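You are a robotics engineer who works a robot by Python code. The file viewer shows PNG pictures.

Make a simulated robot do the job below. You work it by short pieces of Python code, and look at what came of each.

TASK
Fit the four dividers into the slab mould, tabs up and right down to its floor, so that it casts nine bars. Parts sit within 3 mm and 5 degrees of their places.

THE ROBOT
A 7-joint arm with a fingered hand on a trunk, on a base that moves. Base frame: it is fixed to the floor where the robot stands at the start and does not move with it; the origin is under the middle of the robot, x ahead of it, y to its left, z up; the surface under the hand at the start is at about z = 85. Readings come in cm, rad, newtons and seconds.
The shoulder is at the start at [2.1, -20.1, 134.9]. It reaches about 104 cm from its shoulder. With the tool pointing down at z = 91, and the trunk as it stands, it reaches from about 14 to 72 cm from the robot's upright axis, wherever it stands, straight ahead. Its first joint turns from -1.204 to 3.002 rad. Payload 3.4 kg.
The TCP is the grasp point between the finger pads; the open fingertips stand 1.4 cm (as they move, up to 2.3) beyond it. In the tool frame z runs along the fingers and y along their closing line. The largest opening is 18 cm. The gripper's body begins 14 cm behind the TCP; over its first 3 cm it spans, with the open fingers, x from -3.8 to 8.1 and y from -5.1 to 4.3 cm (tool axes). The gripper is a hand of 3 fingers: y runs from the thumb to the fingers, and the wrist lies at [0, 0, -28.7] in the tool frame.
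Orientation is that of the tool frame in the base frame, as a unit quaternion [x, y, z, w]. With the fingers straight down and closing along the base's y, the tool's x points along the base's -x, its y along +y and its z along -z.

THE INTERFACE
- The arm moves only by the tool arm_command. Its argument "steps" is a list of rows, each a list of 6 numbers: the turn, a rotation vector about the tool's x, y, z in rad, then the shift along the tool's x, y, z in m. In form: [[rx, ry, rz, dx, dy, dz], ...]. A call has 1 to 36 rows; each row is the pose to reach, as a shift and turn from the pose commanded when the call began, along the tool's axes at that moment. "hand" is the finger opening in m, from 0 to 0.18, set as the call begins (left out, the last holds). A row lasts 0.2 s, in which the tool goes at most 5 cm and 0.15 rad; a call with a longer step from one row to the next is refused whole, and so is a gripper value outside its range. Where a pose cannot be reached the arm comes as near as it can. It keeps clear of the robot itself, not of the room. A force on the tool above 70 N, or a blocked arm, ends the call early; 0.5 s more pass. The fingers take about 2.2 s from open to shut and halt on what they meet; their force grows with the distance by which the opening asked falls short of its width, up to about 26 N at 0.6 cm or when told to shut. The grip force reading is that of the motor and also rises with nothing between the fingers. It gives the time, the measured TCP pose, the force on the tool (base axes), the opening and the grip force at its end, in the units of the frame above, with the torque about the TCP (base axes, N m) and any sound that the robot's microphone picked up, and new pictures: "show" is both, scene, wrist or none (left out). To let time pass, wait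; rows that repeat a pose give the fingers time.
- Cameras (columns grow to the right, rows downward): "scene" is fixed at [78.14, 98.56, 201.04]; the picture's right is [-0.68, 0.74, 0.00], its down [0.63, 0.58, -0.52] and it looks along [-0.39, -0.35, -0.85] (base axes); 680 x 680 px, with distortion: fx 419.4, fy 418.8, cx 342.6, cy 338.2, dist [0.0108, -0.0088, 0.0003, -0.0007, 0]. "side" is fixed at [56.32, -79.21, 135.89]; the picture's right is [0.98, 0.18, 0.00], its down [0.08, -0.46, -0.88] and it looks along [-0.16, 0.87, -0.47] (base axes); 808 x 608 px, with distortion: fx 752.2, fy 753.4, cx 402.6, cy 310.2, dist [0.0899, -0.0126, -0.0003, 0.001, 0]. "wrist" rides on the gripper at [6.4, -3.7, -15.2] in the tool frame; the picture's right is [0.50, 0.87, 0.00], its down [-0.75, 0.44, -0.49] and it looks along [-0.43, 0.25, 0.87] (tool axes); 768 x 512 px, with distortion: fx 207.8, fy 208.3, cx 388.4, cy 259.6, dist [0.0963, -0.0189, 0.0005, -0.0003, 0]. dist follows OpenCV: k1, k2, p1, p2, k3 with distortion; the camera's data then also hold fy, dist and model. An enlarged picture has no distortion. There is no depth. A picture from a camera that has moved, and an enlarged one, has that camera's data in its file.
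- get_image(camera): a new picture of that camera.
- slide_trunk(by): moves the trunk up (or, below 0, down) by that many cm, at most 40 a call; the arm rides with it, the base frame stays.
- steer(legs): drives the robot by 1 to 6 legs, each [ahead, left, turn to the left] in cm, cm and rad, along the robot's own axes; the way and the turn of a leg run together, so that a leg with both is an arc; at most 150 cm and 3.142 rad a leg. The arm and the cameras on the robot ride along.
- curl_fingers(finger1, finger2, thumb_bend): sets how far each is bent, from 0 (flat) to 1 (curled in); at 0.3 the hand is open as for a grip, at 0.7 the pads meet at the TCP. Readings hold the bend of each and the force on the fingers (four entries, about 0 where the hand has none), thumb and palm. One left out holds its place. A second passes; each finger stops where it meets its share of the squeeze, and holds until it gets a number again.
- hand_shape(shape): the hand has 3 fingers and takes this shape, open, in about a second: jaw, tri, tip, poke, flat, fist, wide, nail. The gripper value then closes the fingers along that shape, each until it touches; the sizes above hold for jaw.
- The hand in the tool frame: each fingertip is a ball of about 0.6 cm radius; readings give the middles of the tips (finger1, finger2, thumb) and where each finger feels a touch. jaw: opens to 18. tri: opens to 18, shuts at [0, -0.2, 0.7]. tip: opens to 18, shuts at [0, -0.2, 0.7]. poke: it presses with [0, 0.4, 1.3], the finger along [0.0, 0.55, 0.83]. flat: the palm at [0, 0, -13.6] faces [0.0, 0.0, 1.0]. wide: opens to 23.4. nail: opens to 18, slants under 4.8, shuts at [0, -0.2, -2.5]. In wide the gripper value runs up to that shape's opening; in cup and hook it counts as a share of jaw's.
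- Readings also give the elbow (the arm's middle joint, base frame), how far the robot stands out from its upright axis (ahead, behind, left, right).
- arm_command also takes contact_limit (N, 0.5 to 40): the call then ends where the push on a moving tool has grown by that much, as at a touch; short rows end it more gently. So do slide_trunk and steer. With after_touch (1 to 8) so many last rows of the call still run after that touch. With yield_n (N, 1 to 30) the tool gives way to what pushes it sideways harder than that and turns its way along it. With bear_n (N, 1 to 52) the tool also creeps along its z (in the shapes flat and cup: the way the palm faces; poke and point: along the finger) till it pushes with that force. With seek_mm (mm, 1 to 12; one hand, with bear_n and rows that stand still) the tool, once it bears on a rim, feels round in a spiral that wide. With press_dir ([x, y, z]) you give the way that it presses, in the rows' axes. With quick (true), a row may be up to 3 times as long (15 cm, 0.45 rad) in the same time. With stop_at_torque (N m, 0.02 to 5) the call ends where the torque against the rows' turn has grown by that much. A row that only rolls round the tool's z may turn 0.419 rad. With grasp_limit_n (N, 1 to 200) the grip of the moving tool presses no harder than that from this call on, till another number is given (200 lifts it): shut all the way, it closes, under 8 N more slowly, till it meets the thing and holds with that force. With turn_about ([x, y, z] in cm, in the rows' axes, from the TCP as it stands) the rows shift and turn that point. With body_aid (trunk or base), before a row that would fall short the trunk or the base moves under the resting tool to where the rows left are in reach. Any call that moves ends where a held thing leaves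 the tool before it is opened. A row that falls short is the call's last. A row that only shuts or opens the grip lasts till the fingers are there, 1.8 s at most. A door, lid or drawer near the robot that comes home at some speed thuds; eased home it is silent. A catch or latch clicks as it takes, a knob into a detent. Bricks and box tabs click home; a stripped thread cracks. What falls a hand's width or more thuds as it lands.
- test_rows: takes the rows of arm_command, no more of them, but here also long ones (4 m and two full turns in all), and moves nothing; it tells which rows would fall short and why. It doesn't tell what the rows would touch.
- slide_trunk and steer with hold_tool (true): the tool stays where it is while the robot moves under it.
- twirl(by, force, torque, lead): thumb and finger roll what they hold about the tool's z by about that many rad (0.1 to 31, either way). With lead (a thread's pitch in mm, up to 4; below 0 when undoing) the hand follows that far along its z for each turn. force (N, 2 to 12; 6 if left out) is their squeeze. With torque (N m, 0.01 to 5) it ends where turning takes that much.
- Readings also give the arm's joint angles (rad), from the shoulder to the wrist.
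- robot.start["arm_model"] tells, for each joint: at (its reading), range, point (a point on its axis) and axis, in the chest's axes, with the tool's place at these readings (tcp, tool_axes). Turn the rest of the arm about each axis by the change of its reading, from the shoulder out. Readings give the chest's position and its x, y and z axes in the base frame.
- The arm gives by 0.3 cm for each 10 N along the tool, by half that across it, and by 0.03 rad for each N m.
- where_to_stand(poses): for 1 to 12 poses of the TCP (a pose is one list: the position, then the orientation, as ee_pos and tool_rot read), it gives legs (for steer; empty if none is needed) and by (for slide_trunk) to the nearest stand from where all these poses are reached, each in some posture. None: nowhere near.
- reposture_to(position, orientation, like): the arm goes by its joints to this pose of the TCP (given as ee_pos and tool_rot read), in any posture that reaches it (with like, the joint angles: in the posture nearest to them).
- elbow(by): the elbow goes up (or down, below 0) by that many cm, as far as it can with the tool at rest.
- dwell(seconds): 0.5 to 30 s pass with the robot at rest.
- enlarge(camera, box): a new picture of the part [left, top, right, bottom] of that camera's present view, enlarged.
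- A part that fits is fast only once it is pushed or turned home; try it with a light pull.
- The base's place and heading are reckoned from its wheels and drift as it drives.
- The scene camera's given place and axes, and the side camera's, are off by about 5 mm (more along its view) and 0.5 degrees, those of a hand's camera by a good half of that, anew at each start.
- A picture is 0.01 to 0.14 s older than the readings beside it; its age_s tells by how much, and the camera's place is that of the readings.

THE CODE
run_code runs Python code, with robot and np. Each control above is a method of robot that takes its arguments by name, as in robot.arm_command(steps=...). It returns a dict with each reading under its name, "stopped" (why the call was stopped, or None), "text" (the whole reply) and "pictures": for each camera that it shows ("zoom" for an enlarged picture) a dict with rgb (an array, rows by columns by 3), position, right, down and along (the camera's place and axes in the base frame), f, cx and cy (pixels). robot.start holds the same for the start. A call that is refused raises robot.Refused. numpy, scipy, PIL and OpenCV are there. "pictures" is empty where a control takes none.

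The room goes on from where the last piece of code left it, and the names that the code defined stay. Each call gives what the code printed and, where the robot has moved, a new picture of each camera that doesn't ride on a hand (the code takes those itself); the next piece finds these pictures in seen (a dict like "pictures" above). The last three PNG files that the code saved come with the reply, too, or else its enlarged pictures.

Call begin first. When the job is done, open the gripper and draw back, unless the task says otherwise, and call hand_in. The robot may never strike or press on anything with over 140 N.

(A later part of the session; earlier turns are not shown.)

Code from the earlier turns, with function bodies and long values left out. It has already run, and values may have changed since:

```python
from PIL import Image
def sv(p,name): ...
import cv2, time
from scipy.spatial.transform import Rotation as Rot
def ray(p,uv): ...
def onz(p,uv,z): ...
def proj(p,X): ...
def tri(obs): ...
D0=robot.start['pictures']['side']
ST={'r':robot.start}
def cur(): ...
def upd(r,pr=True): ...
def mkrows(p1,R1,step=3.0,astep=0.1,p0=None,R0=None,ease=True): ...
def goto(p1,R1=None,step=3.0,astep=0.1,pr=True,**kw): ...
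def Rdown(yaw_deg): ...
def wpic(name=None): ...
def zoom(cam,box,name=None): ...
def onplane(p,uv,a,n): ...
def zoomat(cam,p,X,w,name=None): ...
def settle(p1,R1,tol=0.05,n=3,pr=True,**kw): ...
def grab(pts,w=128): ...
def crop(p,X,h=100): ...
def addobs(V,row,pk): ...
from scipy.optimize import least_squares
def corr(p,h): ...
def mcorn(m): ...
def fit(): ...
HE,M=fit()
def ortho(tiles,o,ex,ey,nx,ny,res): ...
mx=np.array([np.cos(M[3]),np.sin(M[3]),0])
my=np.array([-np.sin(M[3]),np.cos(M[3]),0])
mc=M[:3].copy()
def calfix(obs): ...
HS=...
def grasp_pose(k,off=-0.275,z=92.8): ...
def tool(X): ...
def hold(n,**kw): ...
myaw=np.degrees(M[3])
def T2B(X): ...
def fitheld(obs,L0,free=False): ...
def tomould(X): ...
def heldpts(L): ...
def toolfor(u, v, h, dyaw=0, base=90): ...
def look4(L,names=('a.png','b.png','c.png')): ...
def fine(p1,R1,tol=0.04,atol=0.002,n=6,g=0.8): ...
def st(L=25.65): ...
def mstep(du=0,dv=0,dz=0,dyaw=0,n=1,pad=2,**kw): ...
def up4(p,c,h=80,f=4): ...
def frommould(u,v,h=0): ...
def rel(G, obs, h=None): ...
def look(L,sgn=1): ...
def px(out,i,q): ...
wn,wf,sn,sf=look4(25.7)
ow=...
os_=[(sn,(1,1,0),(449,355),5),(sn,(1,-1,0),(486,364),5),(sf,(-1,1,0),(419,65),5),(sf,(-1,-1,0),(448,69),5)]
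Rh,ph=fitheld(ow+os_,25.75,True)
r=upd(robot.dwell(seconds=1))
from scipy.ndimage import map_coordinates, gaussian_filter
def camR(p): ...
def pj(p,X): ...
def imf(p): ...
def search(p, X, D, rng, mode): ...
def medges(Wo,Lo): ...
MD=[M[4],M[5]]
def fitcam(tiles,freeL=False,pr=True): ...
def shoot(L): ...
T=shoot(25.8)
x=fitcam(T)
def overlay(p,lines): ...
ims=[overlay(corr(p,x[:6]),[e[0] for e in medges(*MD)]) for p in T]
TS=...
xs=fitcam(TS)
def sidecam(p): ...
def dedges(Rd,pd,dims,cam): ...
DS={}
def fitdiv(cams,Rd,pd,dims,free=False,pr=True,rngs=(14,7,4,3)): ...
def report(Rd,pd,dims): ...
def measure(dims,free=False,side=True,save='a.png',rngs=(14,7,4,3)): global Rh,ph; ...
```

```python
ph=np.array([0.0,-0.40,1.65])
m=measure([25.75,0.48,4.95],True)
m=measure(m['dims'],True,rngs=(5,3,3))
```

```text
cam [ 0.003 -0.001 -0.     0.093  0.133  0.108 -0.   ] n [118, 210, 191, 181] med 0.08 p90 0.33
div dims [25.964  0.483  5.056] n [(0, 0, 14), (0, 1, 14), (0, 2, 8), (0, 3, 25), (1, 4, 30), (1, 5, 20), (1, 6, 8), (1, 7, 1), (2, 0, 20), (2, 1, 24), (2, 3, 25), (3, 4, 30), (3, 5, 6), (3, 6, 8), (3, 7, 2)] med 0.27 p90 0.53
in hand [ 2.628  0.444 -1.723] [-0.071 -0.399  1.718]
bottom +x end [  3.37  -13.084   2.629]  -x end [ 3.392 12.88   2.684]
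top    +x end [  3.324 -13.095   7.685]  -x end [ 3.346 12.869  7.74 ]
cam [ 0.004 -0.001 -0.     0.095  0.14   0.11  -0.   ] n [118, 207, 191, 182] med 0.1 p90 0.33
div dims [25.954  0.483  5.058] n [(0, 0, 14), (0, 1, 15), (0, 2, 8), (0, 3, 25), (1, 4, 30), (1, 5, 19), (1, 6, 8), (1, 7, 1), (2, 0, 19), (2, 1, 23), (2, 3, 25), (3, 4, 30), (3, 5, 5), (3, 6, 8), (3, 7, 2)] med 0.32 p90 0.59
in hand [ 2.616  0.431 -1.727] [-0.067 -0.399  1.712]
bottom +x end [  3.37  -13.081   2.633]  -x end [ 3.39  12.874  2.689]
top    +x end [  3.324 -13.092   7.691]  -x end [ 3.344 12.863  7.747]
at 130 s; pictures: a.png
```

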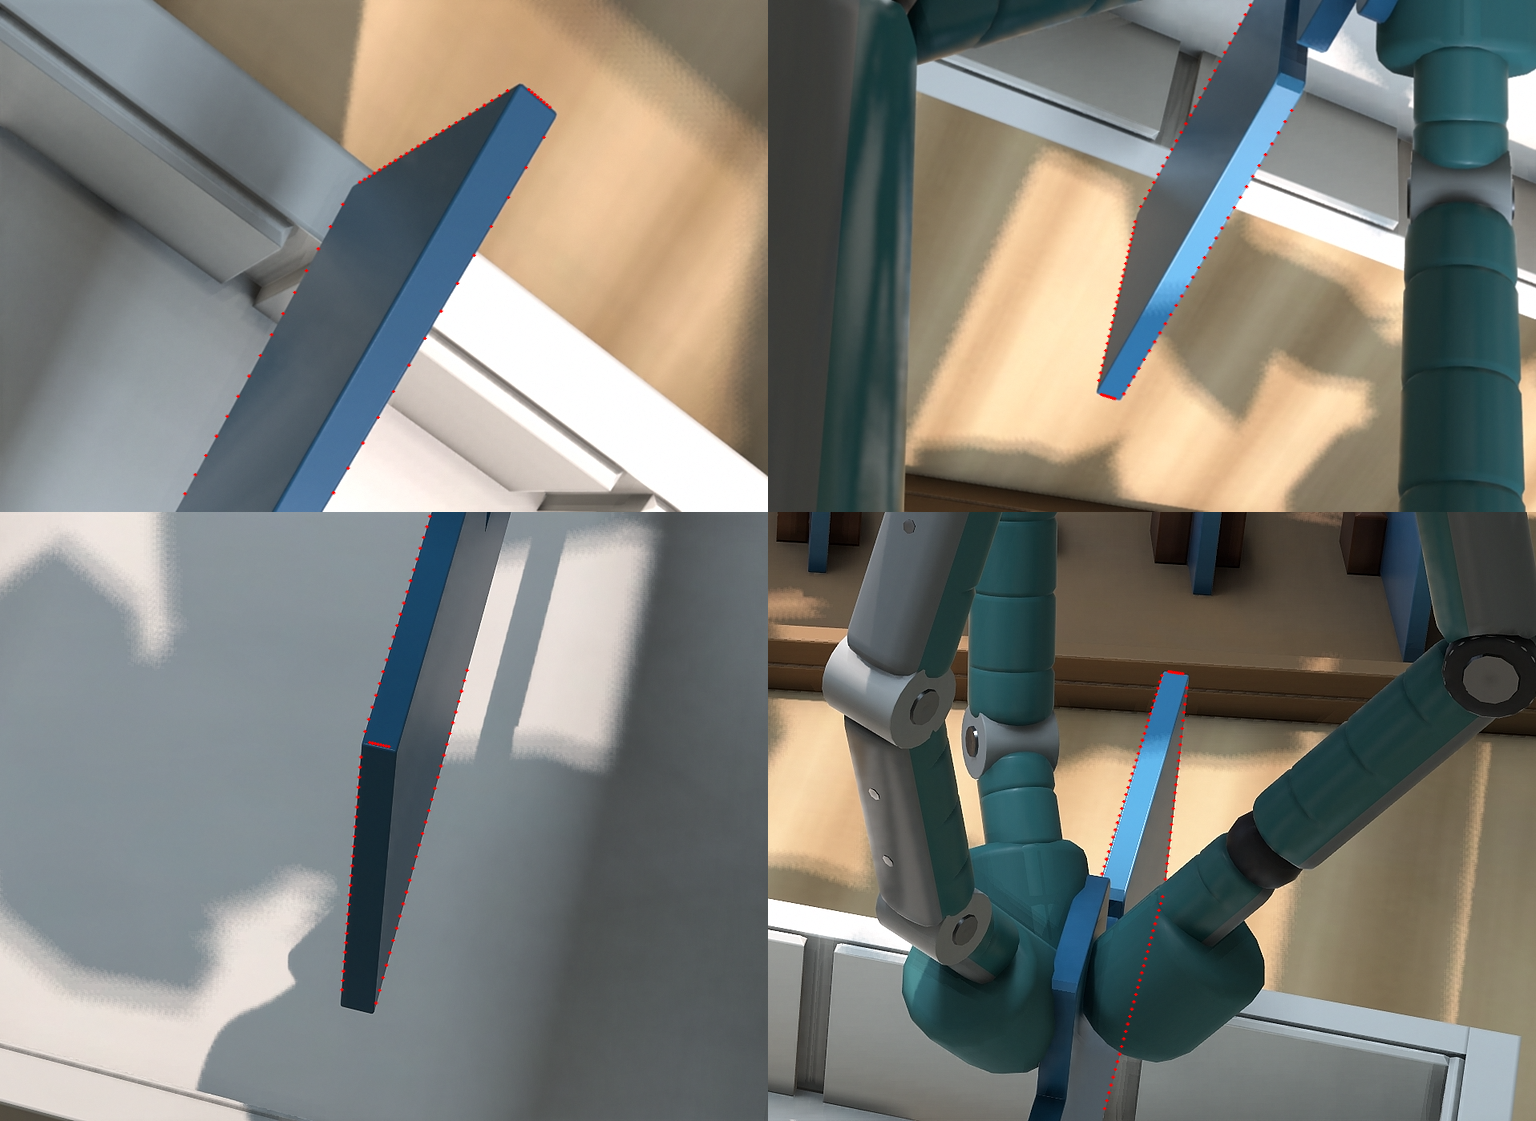

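```python
DL=m['dims'].copy()
def gcrop(T,u,v,z=0):
    X=frommould(u,v,z); best=None
    for p in T:
        uv=pj(p,X)[0]; H,Wd=p['rgb'].shape[:2]; mg=min(uv[0],uv[1],Wd-uv[0],H-uv[1])
        sc=min(mg,60)*p['f']
        if best is None or sc>best[0]: best=(sc,p)
    im=ortho([best[1]],X-0.75*mx+0.75*my,mx,-my,300,300,0.005)
    for k in range(0,300,20):
        im[k+10,:8]=(255,0,0); im[:8,k+10]=(255,0,0)
    im[150,:20]=(255,255,0);im[:20,150]=(255,255,0)
    return im
r1=np.hstack([gcrop(m['T'],u,v) for u,v in [(3.27,13.05),(-3.27,13.05),(3.27,-13.05),(-3.27,-13.05)]])
r2=np.hstack([gcrop(m['T'],u,v) for u,v in [(9.87,4.32),(9.87,-4.32),(-9.87,4.32),(-9.87,-4.32)]])
TSc=[corr(p,xs[:6]) for p in TS]
r3=np.hstack([gcrop(TSc,u,v) for u,v in [(3.27,13.05),(-3.27,13.05),(3.27,-13.05),(-3.27,-13.05)]])
Image.fromarray(np.vstack([r1,r2,r3])).save('a.png')
```

```text
at 130 s; pictures: a.png
```

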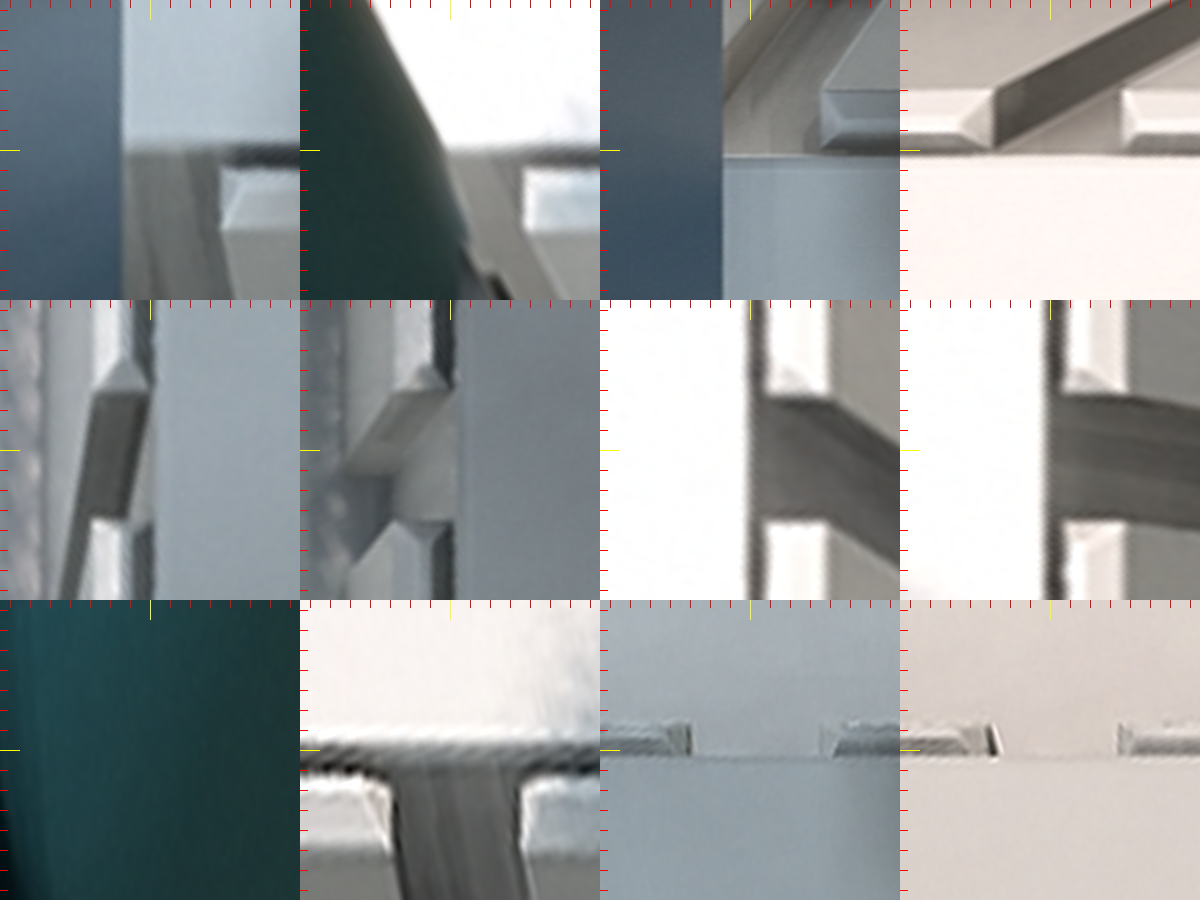

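```python
GU,GV=3.29,4.345
def err(m,u,v,h,base):
    Rd=Rdown(myaw+base); cb=m['Rd'].apply([0,0,m['dims'][2]])+m['pd']
    rv=(Rd*m['Rd'].inv()).as_rotvec(); d=frommould(u,v,h)-cb
    return rv,d,cb
def servo(m,u,v,h,base,rot=(1,1,1),g=1.0,lim=2.5,**kw):
    rv,d,cb=err(m,u,v,h,base); rv=rv*np.array(rot)*g; d=d*np.array([g,g,1])
    Rt,pt=m['Rt'],m['pt']; Rr=Rot.from_rotvec(rv)
    pn=Rr.apply(pt-cb)+cb+d
    row=np.r_[Rt.inv().apply(rv),Rt.inv().apply(pn-pt)/100]
    n=max(2,int(np.ceil(np.linalg.norm(pn-pt)/0.25)),int(np.ceil(np.linalg.norm(rv)/0.01)))
    n=min(n,30)
    print('  move rot',np.degrees(rv),'du,dv,dz',np.array([d@mx,d@my,d[2]]))
    r=upd(robot.arm_command(steps=[[float(x) for x in row*min(1,(i+1)/n)] for i in range(n+2)],contact_limit=lim,**kw),False)
    if r['stopped']: print('STOP',r['stopped'])
    r=upd(robot.dwell(seconds=1.0),False); print('  F',r['mean force']); return r
for h in (1.2,0.6,0.3):
    servo(m,GU,0,h,90); m=measure(DL,rngs=(8,4,3))
```

```text
move rot [-0.04   0.533  0.044] du,dv,dz [-0.09   0.104 -1.461]
  F [0.08, 0.17, -0.23]
cam [ 0.005 -0.001 -0.     0.101 -0.013  0.003  0.   ] n [109, 195, 182, 174] med 0.12 p90 0.52
div dims [25.954  0.483  5.058] n [(0, 0, 14), (0, 1, 14), (1, 4, 30), (1, 5, 23), (1, 6, 8), (1, 7, 1), (2, 0, 18), (2, 1, 30), (2, 3, 25), (3, 4, 30), (3, 5, 7), (3, 6, 8), (3, 7, 2)] med 0.25 p90 0.56
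in hand [ 2.576  0.365 -1.736] [-0.179 -0.296  1.585]
bottom +x end [  3.372 -13.132   1.248]  -x end [ 3.381 12.822  1.306]
top    +x end [  3.328 -13.143   6.306]  -x end [ 3.337 12.811  6.364]
  move rot [-0.048  0.515  0.021] du,dv,dz [-0.086  0.155 -0.677]
  F [-0.03, 0.03, -0.88]
cam [ 0.002 -0.001 -0.002  0.003  0.128  0.066 -0.   ] n [103, 192, 177, 152] med 0.09 p90 0.41
div dims [25.954  0.483  5.058] n [(0, 0, 14), (0, 1, 15), (0, 2, 8), (0, 3, 25), (1, 4, 30), (1, 5, 20), (1, 6, 8), (1, 7, 2), (2, 0, 21), (2, 1, 30), (2, 3, 25), (3, 4, 30), (3, 5, 6), (3, 6, 8), (3, 7, 3)] med 0.27 p90 0.53
in hand [ 2.689  0.466 -1.687] [-0.051 -0.313  1.85 ]
bottom +x end [  3.257 -12.704   0.418]  -x end [ 3.254 13.25   0.519]
top    +x end [  3.272 -12.724   5.476]  -x end [ 3.269 13.23   5.577]
  move rot [-0.248 -0.139 -0.007] du,dv,dz [ 0.035 -0.273 -0.168]
  F [-0.27, 0.13, -0.46]
cam [ 0.002 -0.002  0.     0.064  0.042  0.107  0.   ] n [102, 191, 176, 159] med 0.09 p90 0.53
div dims [25.954  0.483  5.058] n [(0, 0, 14), (0, 1, 15), (0, 2, 8), (0, 3, 25), (1, 4, 30), (1, 5, 22), (1, 6, 8), (1, 7, 6), (2, 0, 19), (2, 1, 30), (2, 3, 25), (3, 4, 30), (3, 5, 11), (3, 6, 8), (3, 7, 4)] med 0.24 p90 0.49
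in hand [ 2.766  0.464 -1.715] [-0.05  -0.367  1.699]
bottom +x end [  3.248 -13.087   0.386]  -x end [ 3.244 12.867  0.227]
top    +x end [  3.261 -13.056   5.444]  -x end [ 3.257 12.898  5.285]
at 137 s; pictures: scene, side, a.png
```

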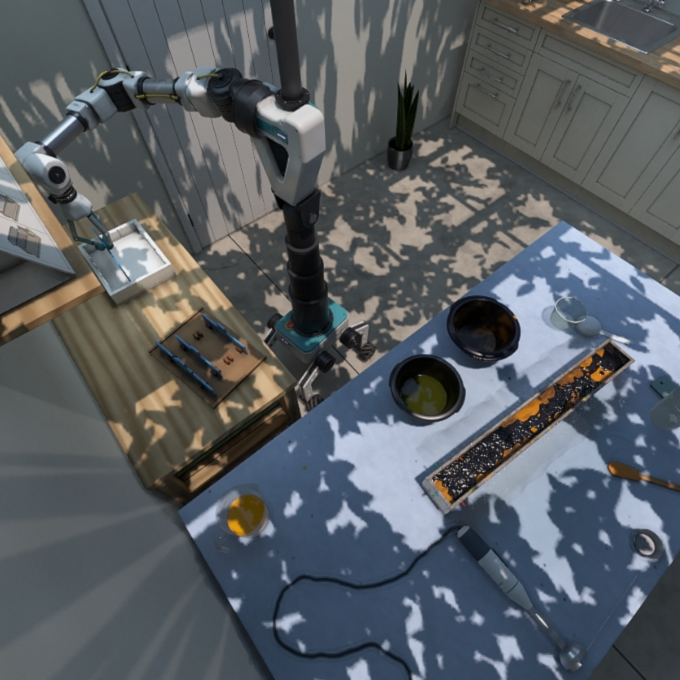

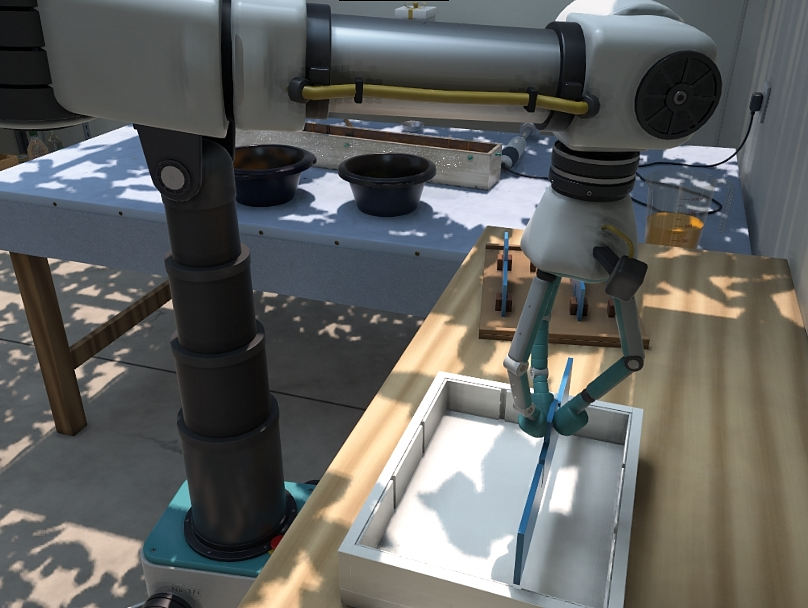

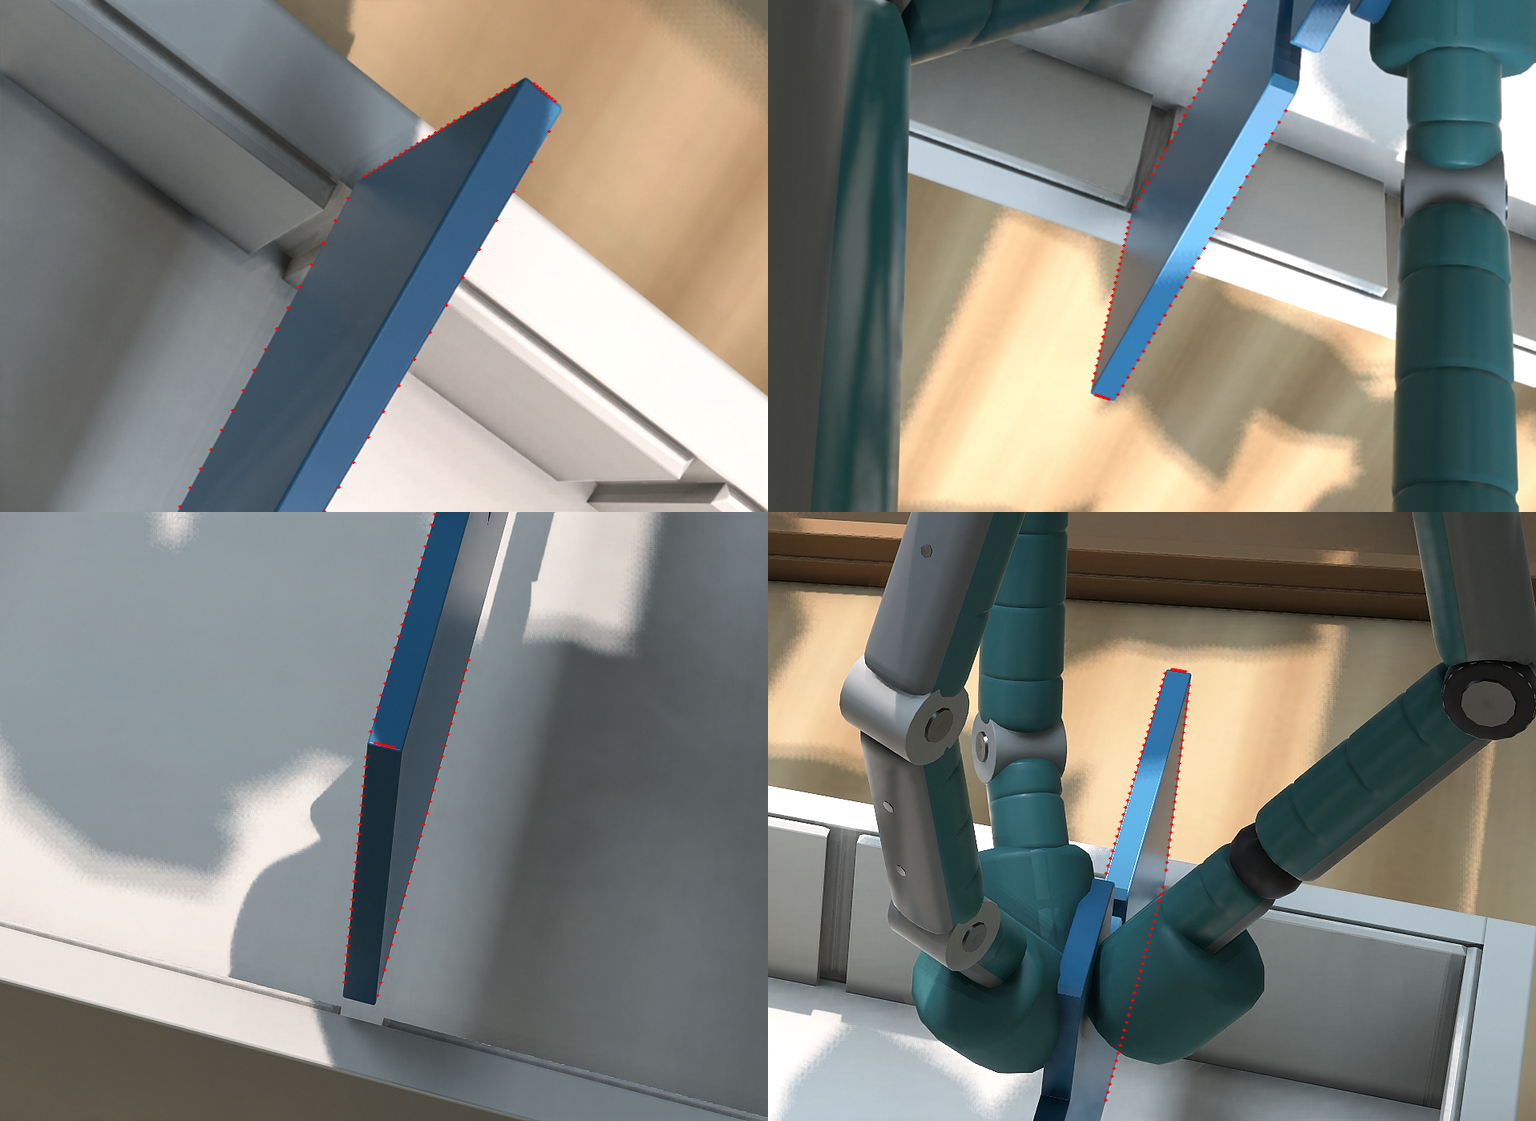

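```python
def ok(m,u,v,axis,tl=0.04,ta=0.045):
    P=m['P']; lat=0 if axis=='v' else 1; lon=1-lat; c=[u,v]
    return abs(P[0,lat]-c[lat])<tl and abs(P[1,lat]-c[lat])<tl and abs((P[0,lon]+P[1,lon])/2-c[lon])<ta
for h in (0.28,0.25,0.22,0.2,0.2):
    servo(m,GU,0,h,90,rot=(0,0,1),g=0.6); m=measure(DL,rngs=(14,7,4,3))
    if ok(m,GU,0,'v'): print('aligned'); break
```

```text
move rot [ 0.    -0.    -0.005] du,dv,dz [ 0.027  0.066 -0.027]
  F [0.42, -0.17, -0.83]
cam [ 0.002 -0.002 -0.     0.072  0.058  0.109  0.   ] n [101, 193, 177, 160] med 0.12 p90 0.46
div dims [25.954  0.483  5.058] n [(0, 0, 14), (0, 1, 14), (0, 2, 8), (0, 3, 25), (1, 4, 30), (1, 5, 22), (1, 6, 8), (1, 7, 6), (2, 0, 19), (2, 1, 30), (2, 3, 25), (3, 4, 30), (3, 5, 10), (3, 6, 8), (3, 7, 4)] med 0.26 p90 0.48
in hand [ 2.741  0.49  -1.71 ] [-0.043 -0.37   1.702]
bottom +x end [  3.245 -13.091   0.394]  -x end [ 3.24  12.863  0.22 ]
top    +x end [  3.258 -13.057   5.452]  -x end [ 3.253 12.897  5.278]
  move rot [ 0.    -0.    -0.006] du,dv,dz [ 0.029  0.068 -0.057]
  F [-0.03, -0.34, -0.49]
cam [ 0.001 -0.003 -0.001  0.088  0.075  0.025  0.   ] n [100, 196, 177, 161] med 0.08 p90 0.4
div dims [25.954  0.483  5.058] n [(0, 0, 14), (0, 1, 15), (0, 2, 8), (0, 3, 25), (1, 4, 30), (1, 5, 19), (1, 6, 8), (1, 7, 6), (2, 0, 20), (2, 1, 29), (2, 3, 25), (3, 4, 30), (3, 5, 10), (3, 6, 8), (3, 7, 4)] med 0.25 p90 0.57
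in hand [ 2.704  0.542 -1.682] [-0.034 -0.381  1.805]
bottom +x end [  3.343 -13.027   0.319]  -x end [ 3.337 12.927  0.166]
top    +x end [  3.355 -12.997   5.377]  -x end [ 3.349 12.957  5.224]
  move rot [ 0.    -0.    -0.008] du,dv,dz [-0.03   0.03  -0.023]
  F [0.18, -0.04, -0.46]
cam [ 0.001 -0.003 -0.001  0.085  0.087  0.027  0.   ] n [99, 196, 177, 160] med 0.1 p90 0.41
div dims [25.954  0.483  5.058] n [(0, 0, 14), (0, 1, 15), (0, 2, 8), (0, 3, 25), (1, 4, 30), (1, 5, 20), (1, 6, 8), (1, 7, 6), (2, 0, 20), (2, 1, 30), (2, 3, 25), (3, 4, 30), (3, 5, 10), (3, 6, 8), (3, 7, 4)] med 0.22 p90 0.54
in hand [ 2.699  0.558 -1.679] [-0.034 -0.382  1.808]
bottom +x end [  3.342 -13.029   0.325]  -x end [ 3.337 12.925  0.162]
top    +x end [  3.355 -12.998   5.383]  -x end [ 3.35  12.956  5.22 ]
  move rot [ 0.    -0.    -0.005] du,dv,dz [-0.03   0.031 -0.044]
  F [-0.07, -0.08, -0.56]
cam [ 0.002 -0.002 -0.001 -0.003  0.037 -0.023  0.   ] n [99, 195, 176, 160] med 0.07 p90 0.49
div dims [25.954  0.483  5.058] n [(0, 0, 13), (0, 1, 14), (0, 2, 8), (0, 3, 24), (1, 4, 30), (1, 5, 22), (1, 6, 8), (1, 7, 6), (2, 0, 19), (2, 1, 29), (2, 3, 25), (3, 4, 30), (3, 5, 9), (3, 6, 8), (3, 7, 4)] med 0.23 p90 0.56
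in hand [ 2.721  0.473 -1.708] [-0.174 -0.22   1.714]
bottom +x end [  3.322 -13.005   0.25 ]  -x end [ 3.314 12.949  0.097]
top    +x end [  3.334 -12.975   5.307]  -x end [ 3.326 12.979  5.155]
aligned
at 145 s; pictures: scene, side, a.png
```

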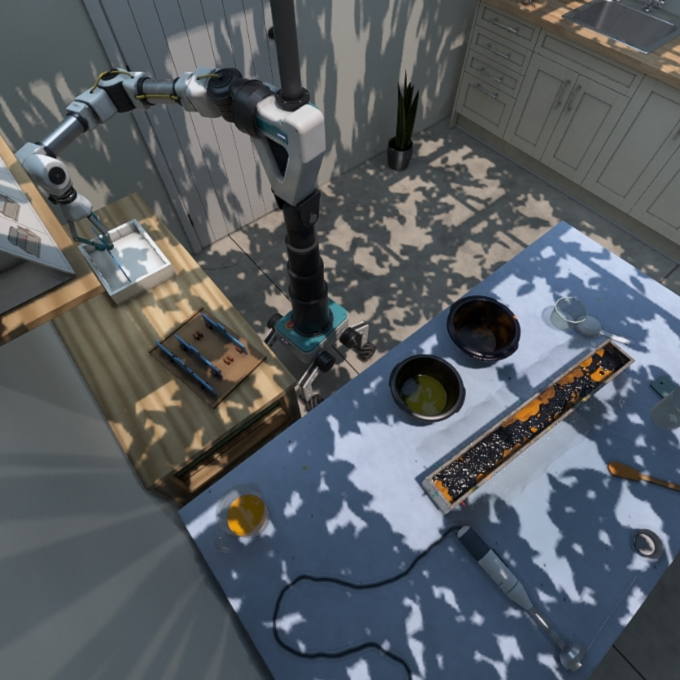

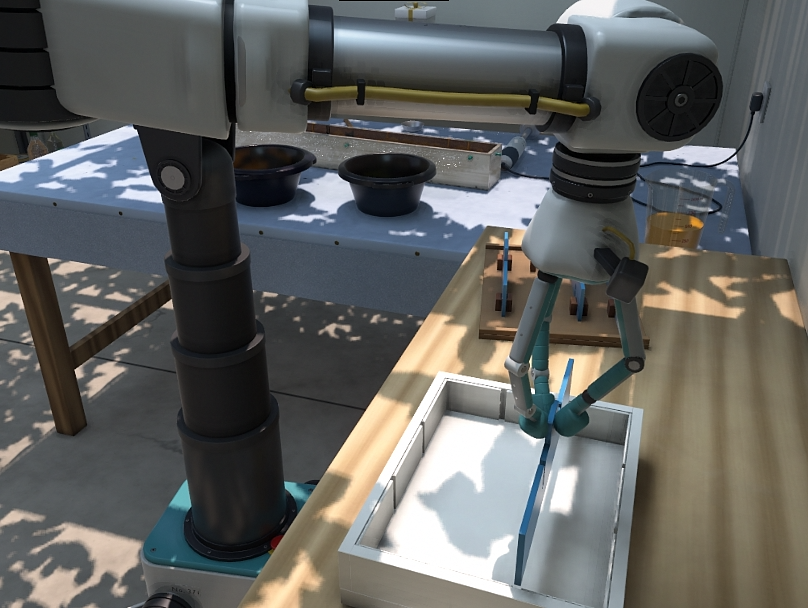

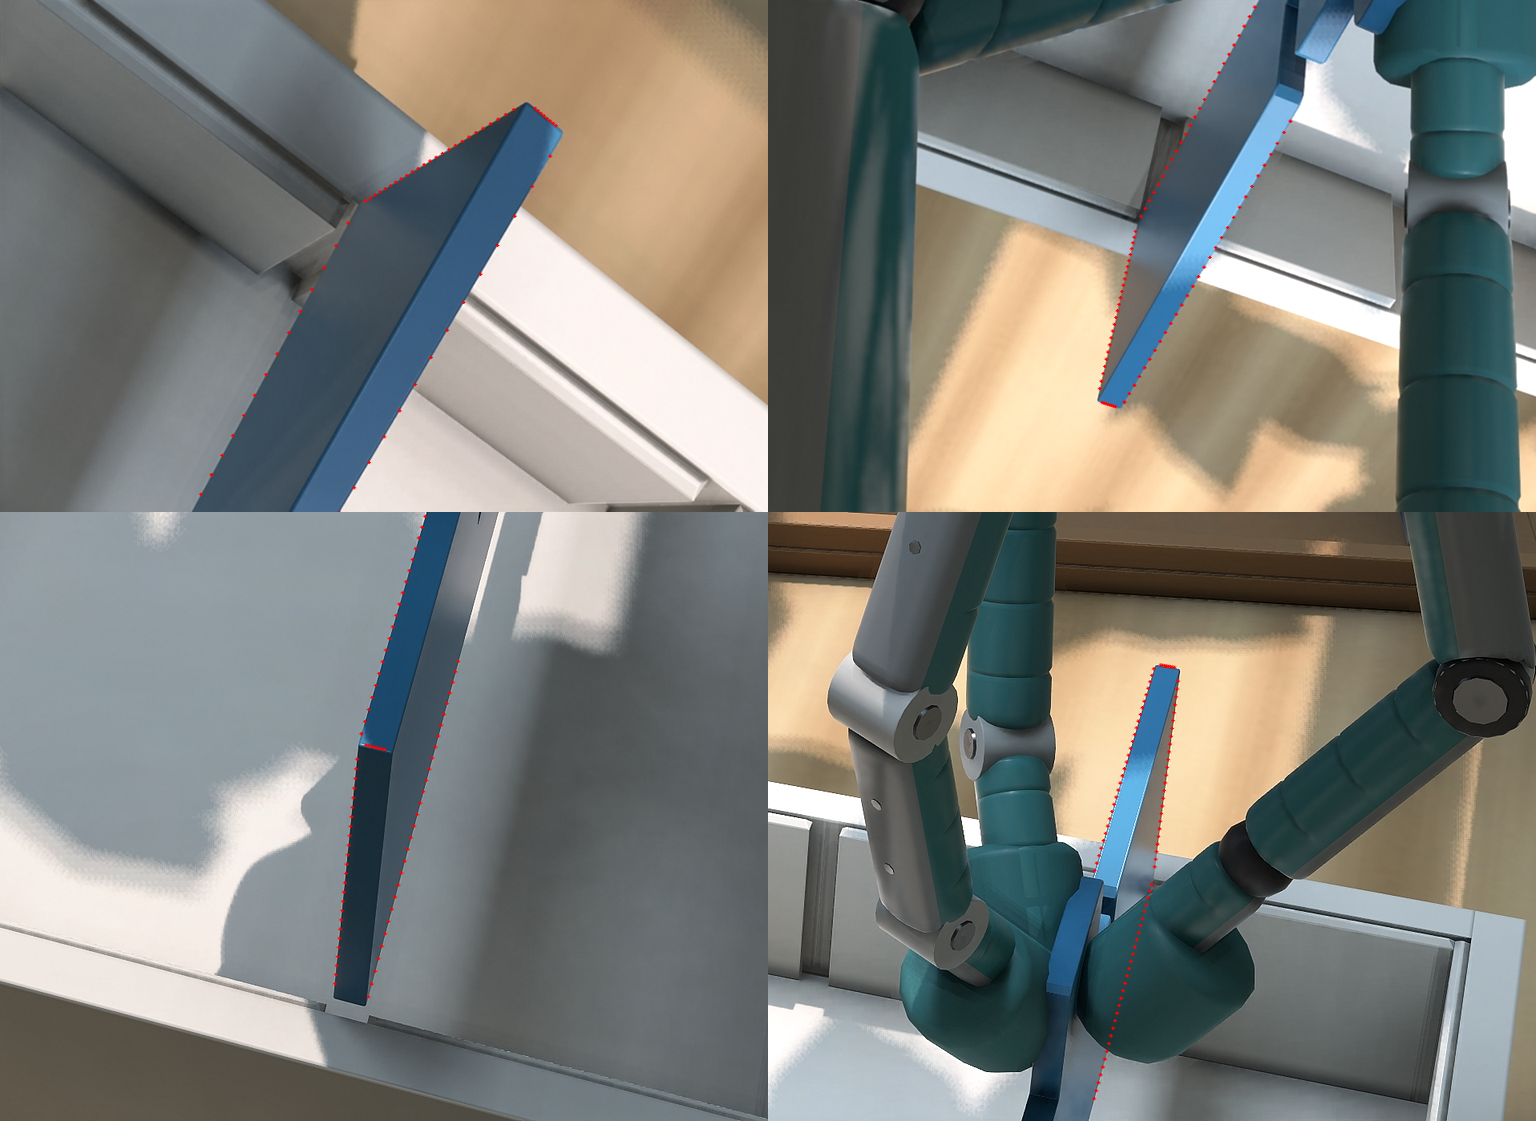

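```python
servo(m,GU,0,-0.35,90,rot=(0,0,0),g=0.6); m=measure(DL)
```

```text
move rot [ 0. -0. -0.] du,dv,dz [-0.017  0.017 -0.523]
  F [0.19, -0.73, -0.09]
cam [ 0.004 -0.002 -0.001  0.039  0.049  0.027  0.   ] n [97, 182, 169, 153] med 0.09 p90 0.38
div dims [25.954  0.483  5.058] n [(0, 0, 14), (0, 1, 13), (0, 2, 8), (0, 3, 19), (1, 4, 30), (1, 5, 20), (1, 6, 8), (1, 7, 4), (2, 0, 22), (2, 1, 28), (2, 3, 24), (3, 4, 30), (3, 5, 10), (3, 6, 8), (3, 7, 4)] med 0.27 p90 0.61
in hand [ 2.603 -1.68  -1.899] [-0.126 -0.22   1.798]
bottom +x end [  3.171 -12.714  -0.737]  -x end [ 3.078 13.229  0.036]
top    +x end [  3.186 -12.864   4.318]  -x end [ 3.093 13.079  5.091]
at 147 s; pictures: scene, side, a.png
```

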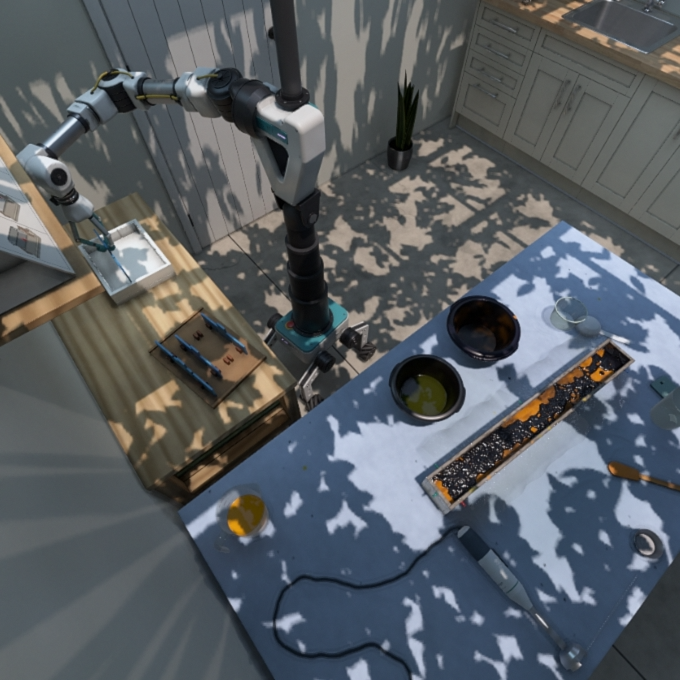

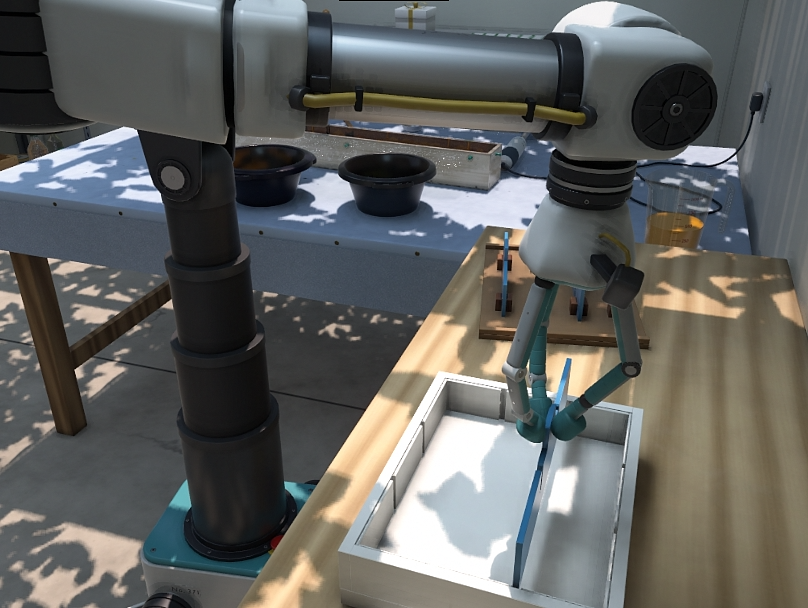

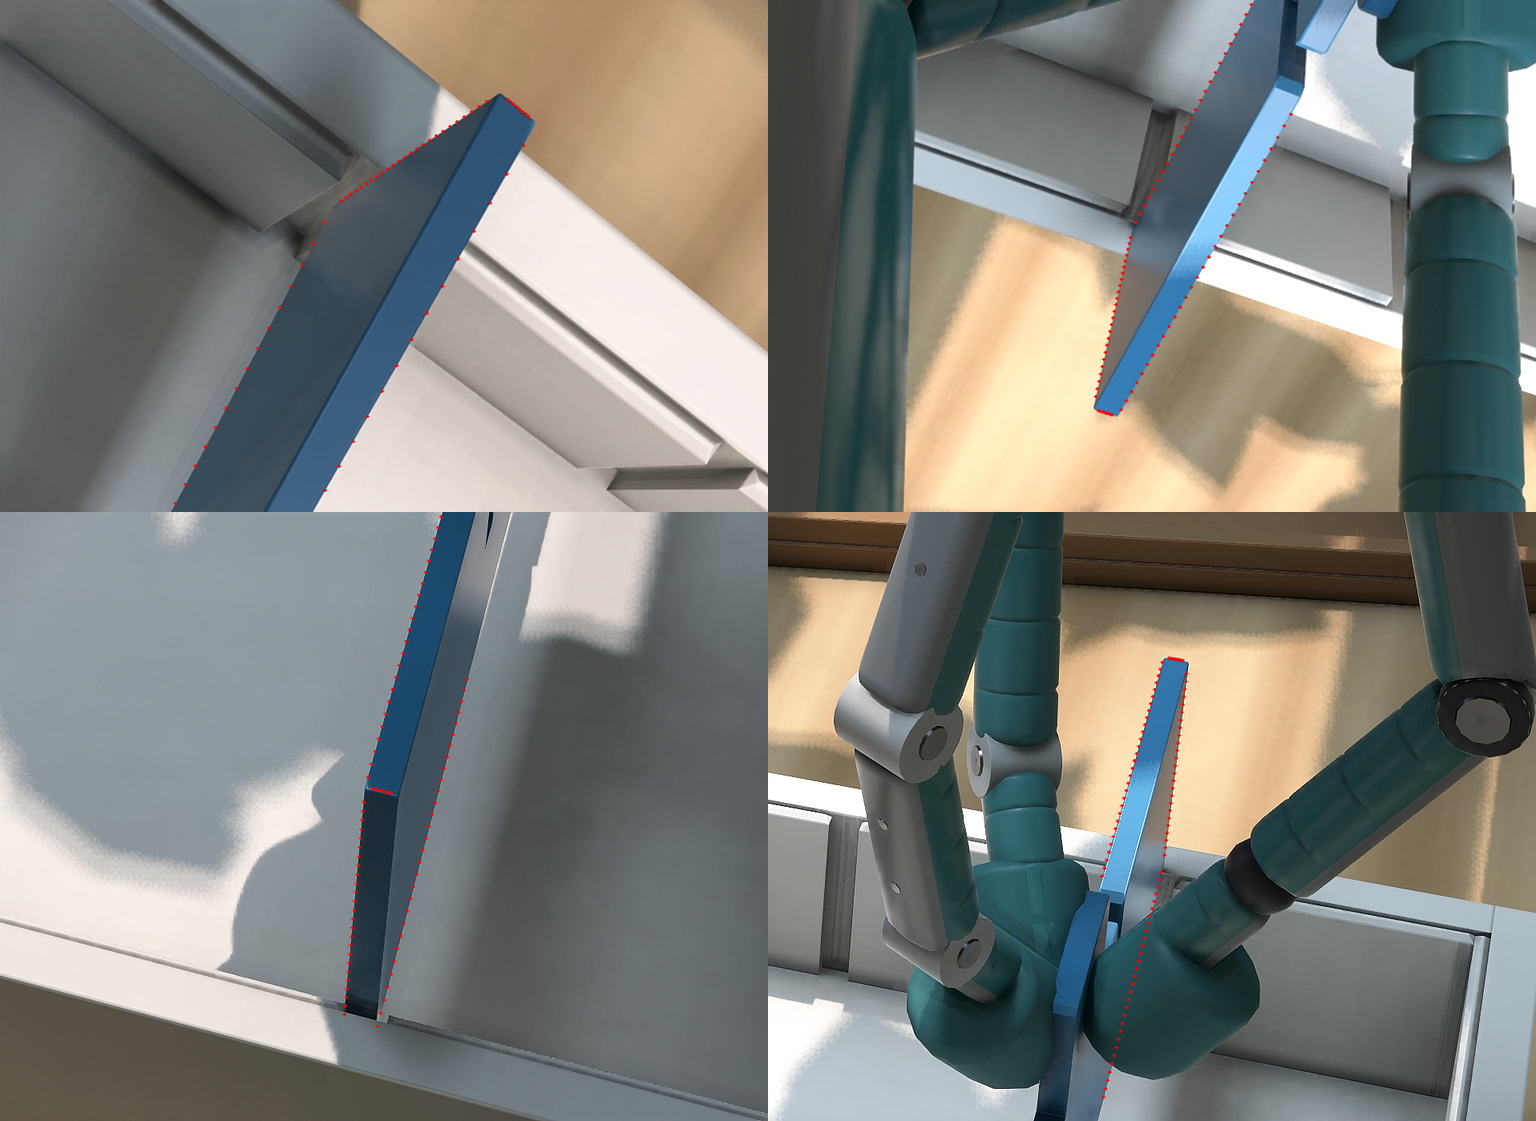

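```python
def trunk(by,**kw):
    r=upd(robot.slide_trunk(by=float(by),**kw),False)
    if r['stopped']: print('STOP',r['stopped'],r['contact_force'])
    s=r['stopped']; r=upd(robot.dwell(seconds=1.0),False); print('  trunk',by,'F',r['mean force'],r['joint angles'],r['chest position'],r['ee_pos']); return s
print(ST['r']['joint angles'],ST['r']['chest position'])
trunk(2.0)
Rh=Rot.from_rotvec(np.radians([2.7,0.48,-1.7]));ph=np.array([-0.08,-0.33,1.74])
m=measure(DL)
trunk(-0.6,contact_limit=2.5); m=measure(DL)
trunk(-0.6,contact_limit=2.5); m=measure(DL)
```

```text
[1.227, 1.21, -1.335, 1.518, -1.667, 1.52, 0.487] [9.61, 16.36, 135.04]
  trunk 2.0 F [-0.16, -0.15, -0.87] [1.014, 1.178, -1.031, 1.518, -1.758, 1.62, 0.473] [9.55, 16.26, 136.52] [59.01, -24.56, 99.42]
cam [ 0.003 -0.002 -0.001 -0.17   0.089  0.04  -0.   ] n [110, 202, 182, 178] med 0.11 p90 0.43
div dims [25.954  0.483  5.058] n [(0, 0, 14), (1, 4, 13), (2, 0, 6), (2, 3, 22), (3, 5, 1)] med 0.07 p90 0.36
in hand [ 2.683  1.317 -1.949] [ 0.409 -0.445  1.537]
bottom +x end [  3.81  -13.523   2.103]  -x end [ 3.668 12.425  1.545]
top    +x end [  3.821 -13.414   7.16 ]  -x end [ 3.678 12.534  6.602]
  trunk -0.6 F [0.11, 0.04, -0.41] [0.93, 1.157, -0.909, 1.52, -1.799, 1.66, 0.464] [9.51, 16.47, 136.08] [58.96, -24.39, 98.91]
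cam [ 0.003 -0.002 -0.002  0.066  0.101  0.046 -0.   ] n [105, 191, 180, 176] med 0.1 p90 0.43
div dims [25.954  0.483  5.058] n [(0, 0, 11), (0, 1, 12), (0, 2, 8), (0, 3, 25), (1, 4, 30), (1, 5, 23), (1, 6, 8), (1, 7, 1), (2, 0, 19), (2, 1, 30), (2, 3, 25), (3, 4, 30), (3, 5, 6), (3, 6, 8), (3, 7, 3)] med 0.33 p90 0.59
in hand [ 2.663  0.501 -1.756] [ 0.005 -0.233  1.822]
bottom +x end [  3.266 -12.978   1.142]  -x end [ 3.195 12.976  0.961]
top    +x end [  3.277 -12.943   6.199]  -x end [ 3.205 13.011  6.019]
  trunk -0.6 F [0.26, 0.05, -0.41] [0.89, 1.147, -0.855, 1.522, -1.82, 1.677, 0.461] [9.65, 16.45, 135.61] [58.92, -24.4, 98.2]
cam [ 0.004 -0.001  0.     0.081  0.131  0.083  0.   ] n [102, 192, 177, 162] med 0.12 p90 0.51
div dims [25.954  0.483  5.058] n [(0, 0, 14), (0, 1, 15), (0, 2, 8), (0, 3, 25), (1, 4, 30), (1, 5, 23), (1, 6, 8), (1, 7, 4), (2, 0, 19), (2, 1, 30), (2, 3, 25), (3, 4, 30), (3, 5, 11), (3, 6, 8), (3, 7, 3)] med 0.29 p90 0.54
in hand [ 2.754  0.354 -1.85 ] [-0.04  -0.279  1.733]
bottom +x end [  3.228 -12.939   0.488]  -x end [ 3.154 13.015  0.328]
top    +x end [  3.239 -12.908   5.546]  -x end [ 3.165 13.046  5.386]
at 153 s; pictures: scene, side, a.png
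```

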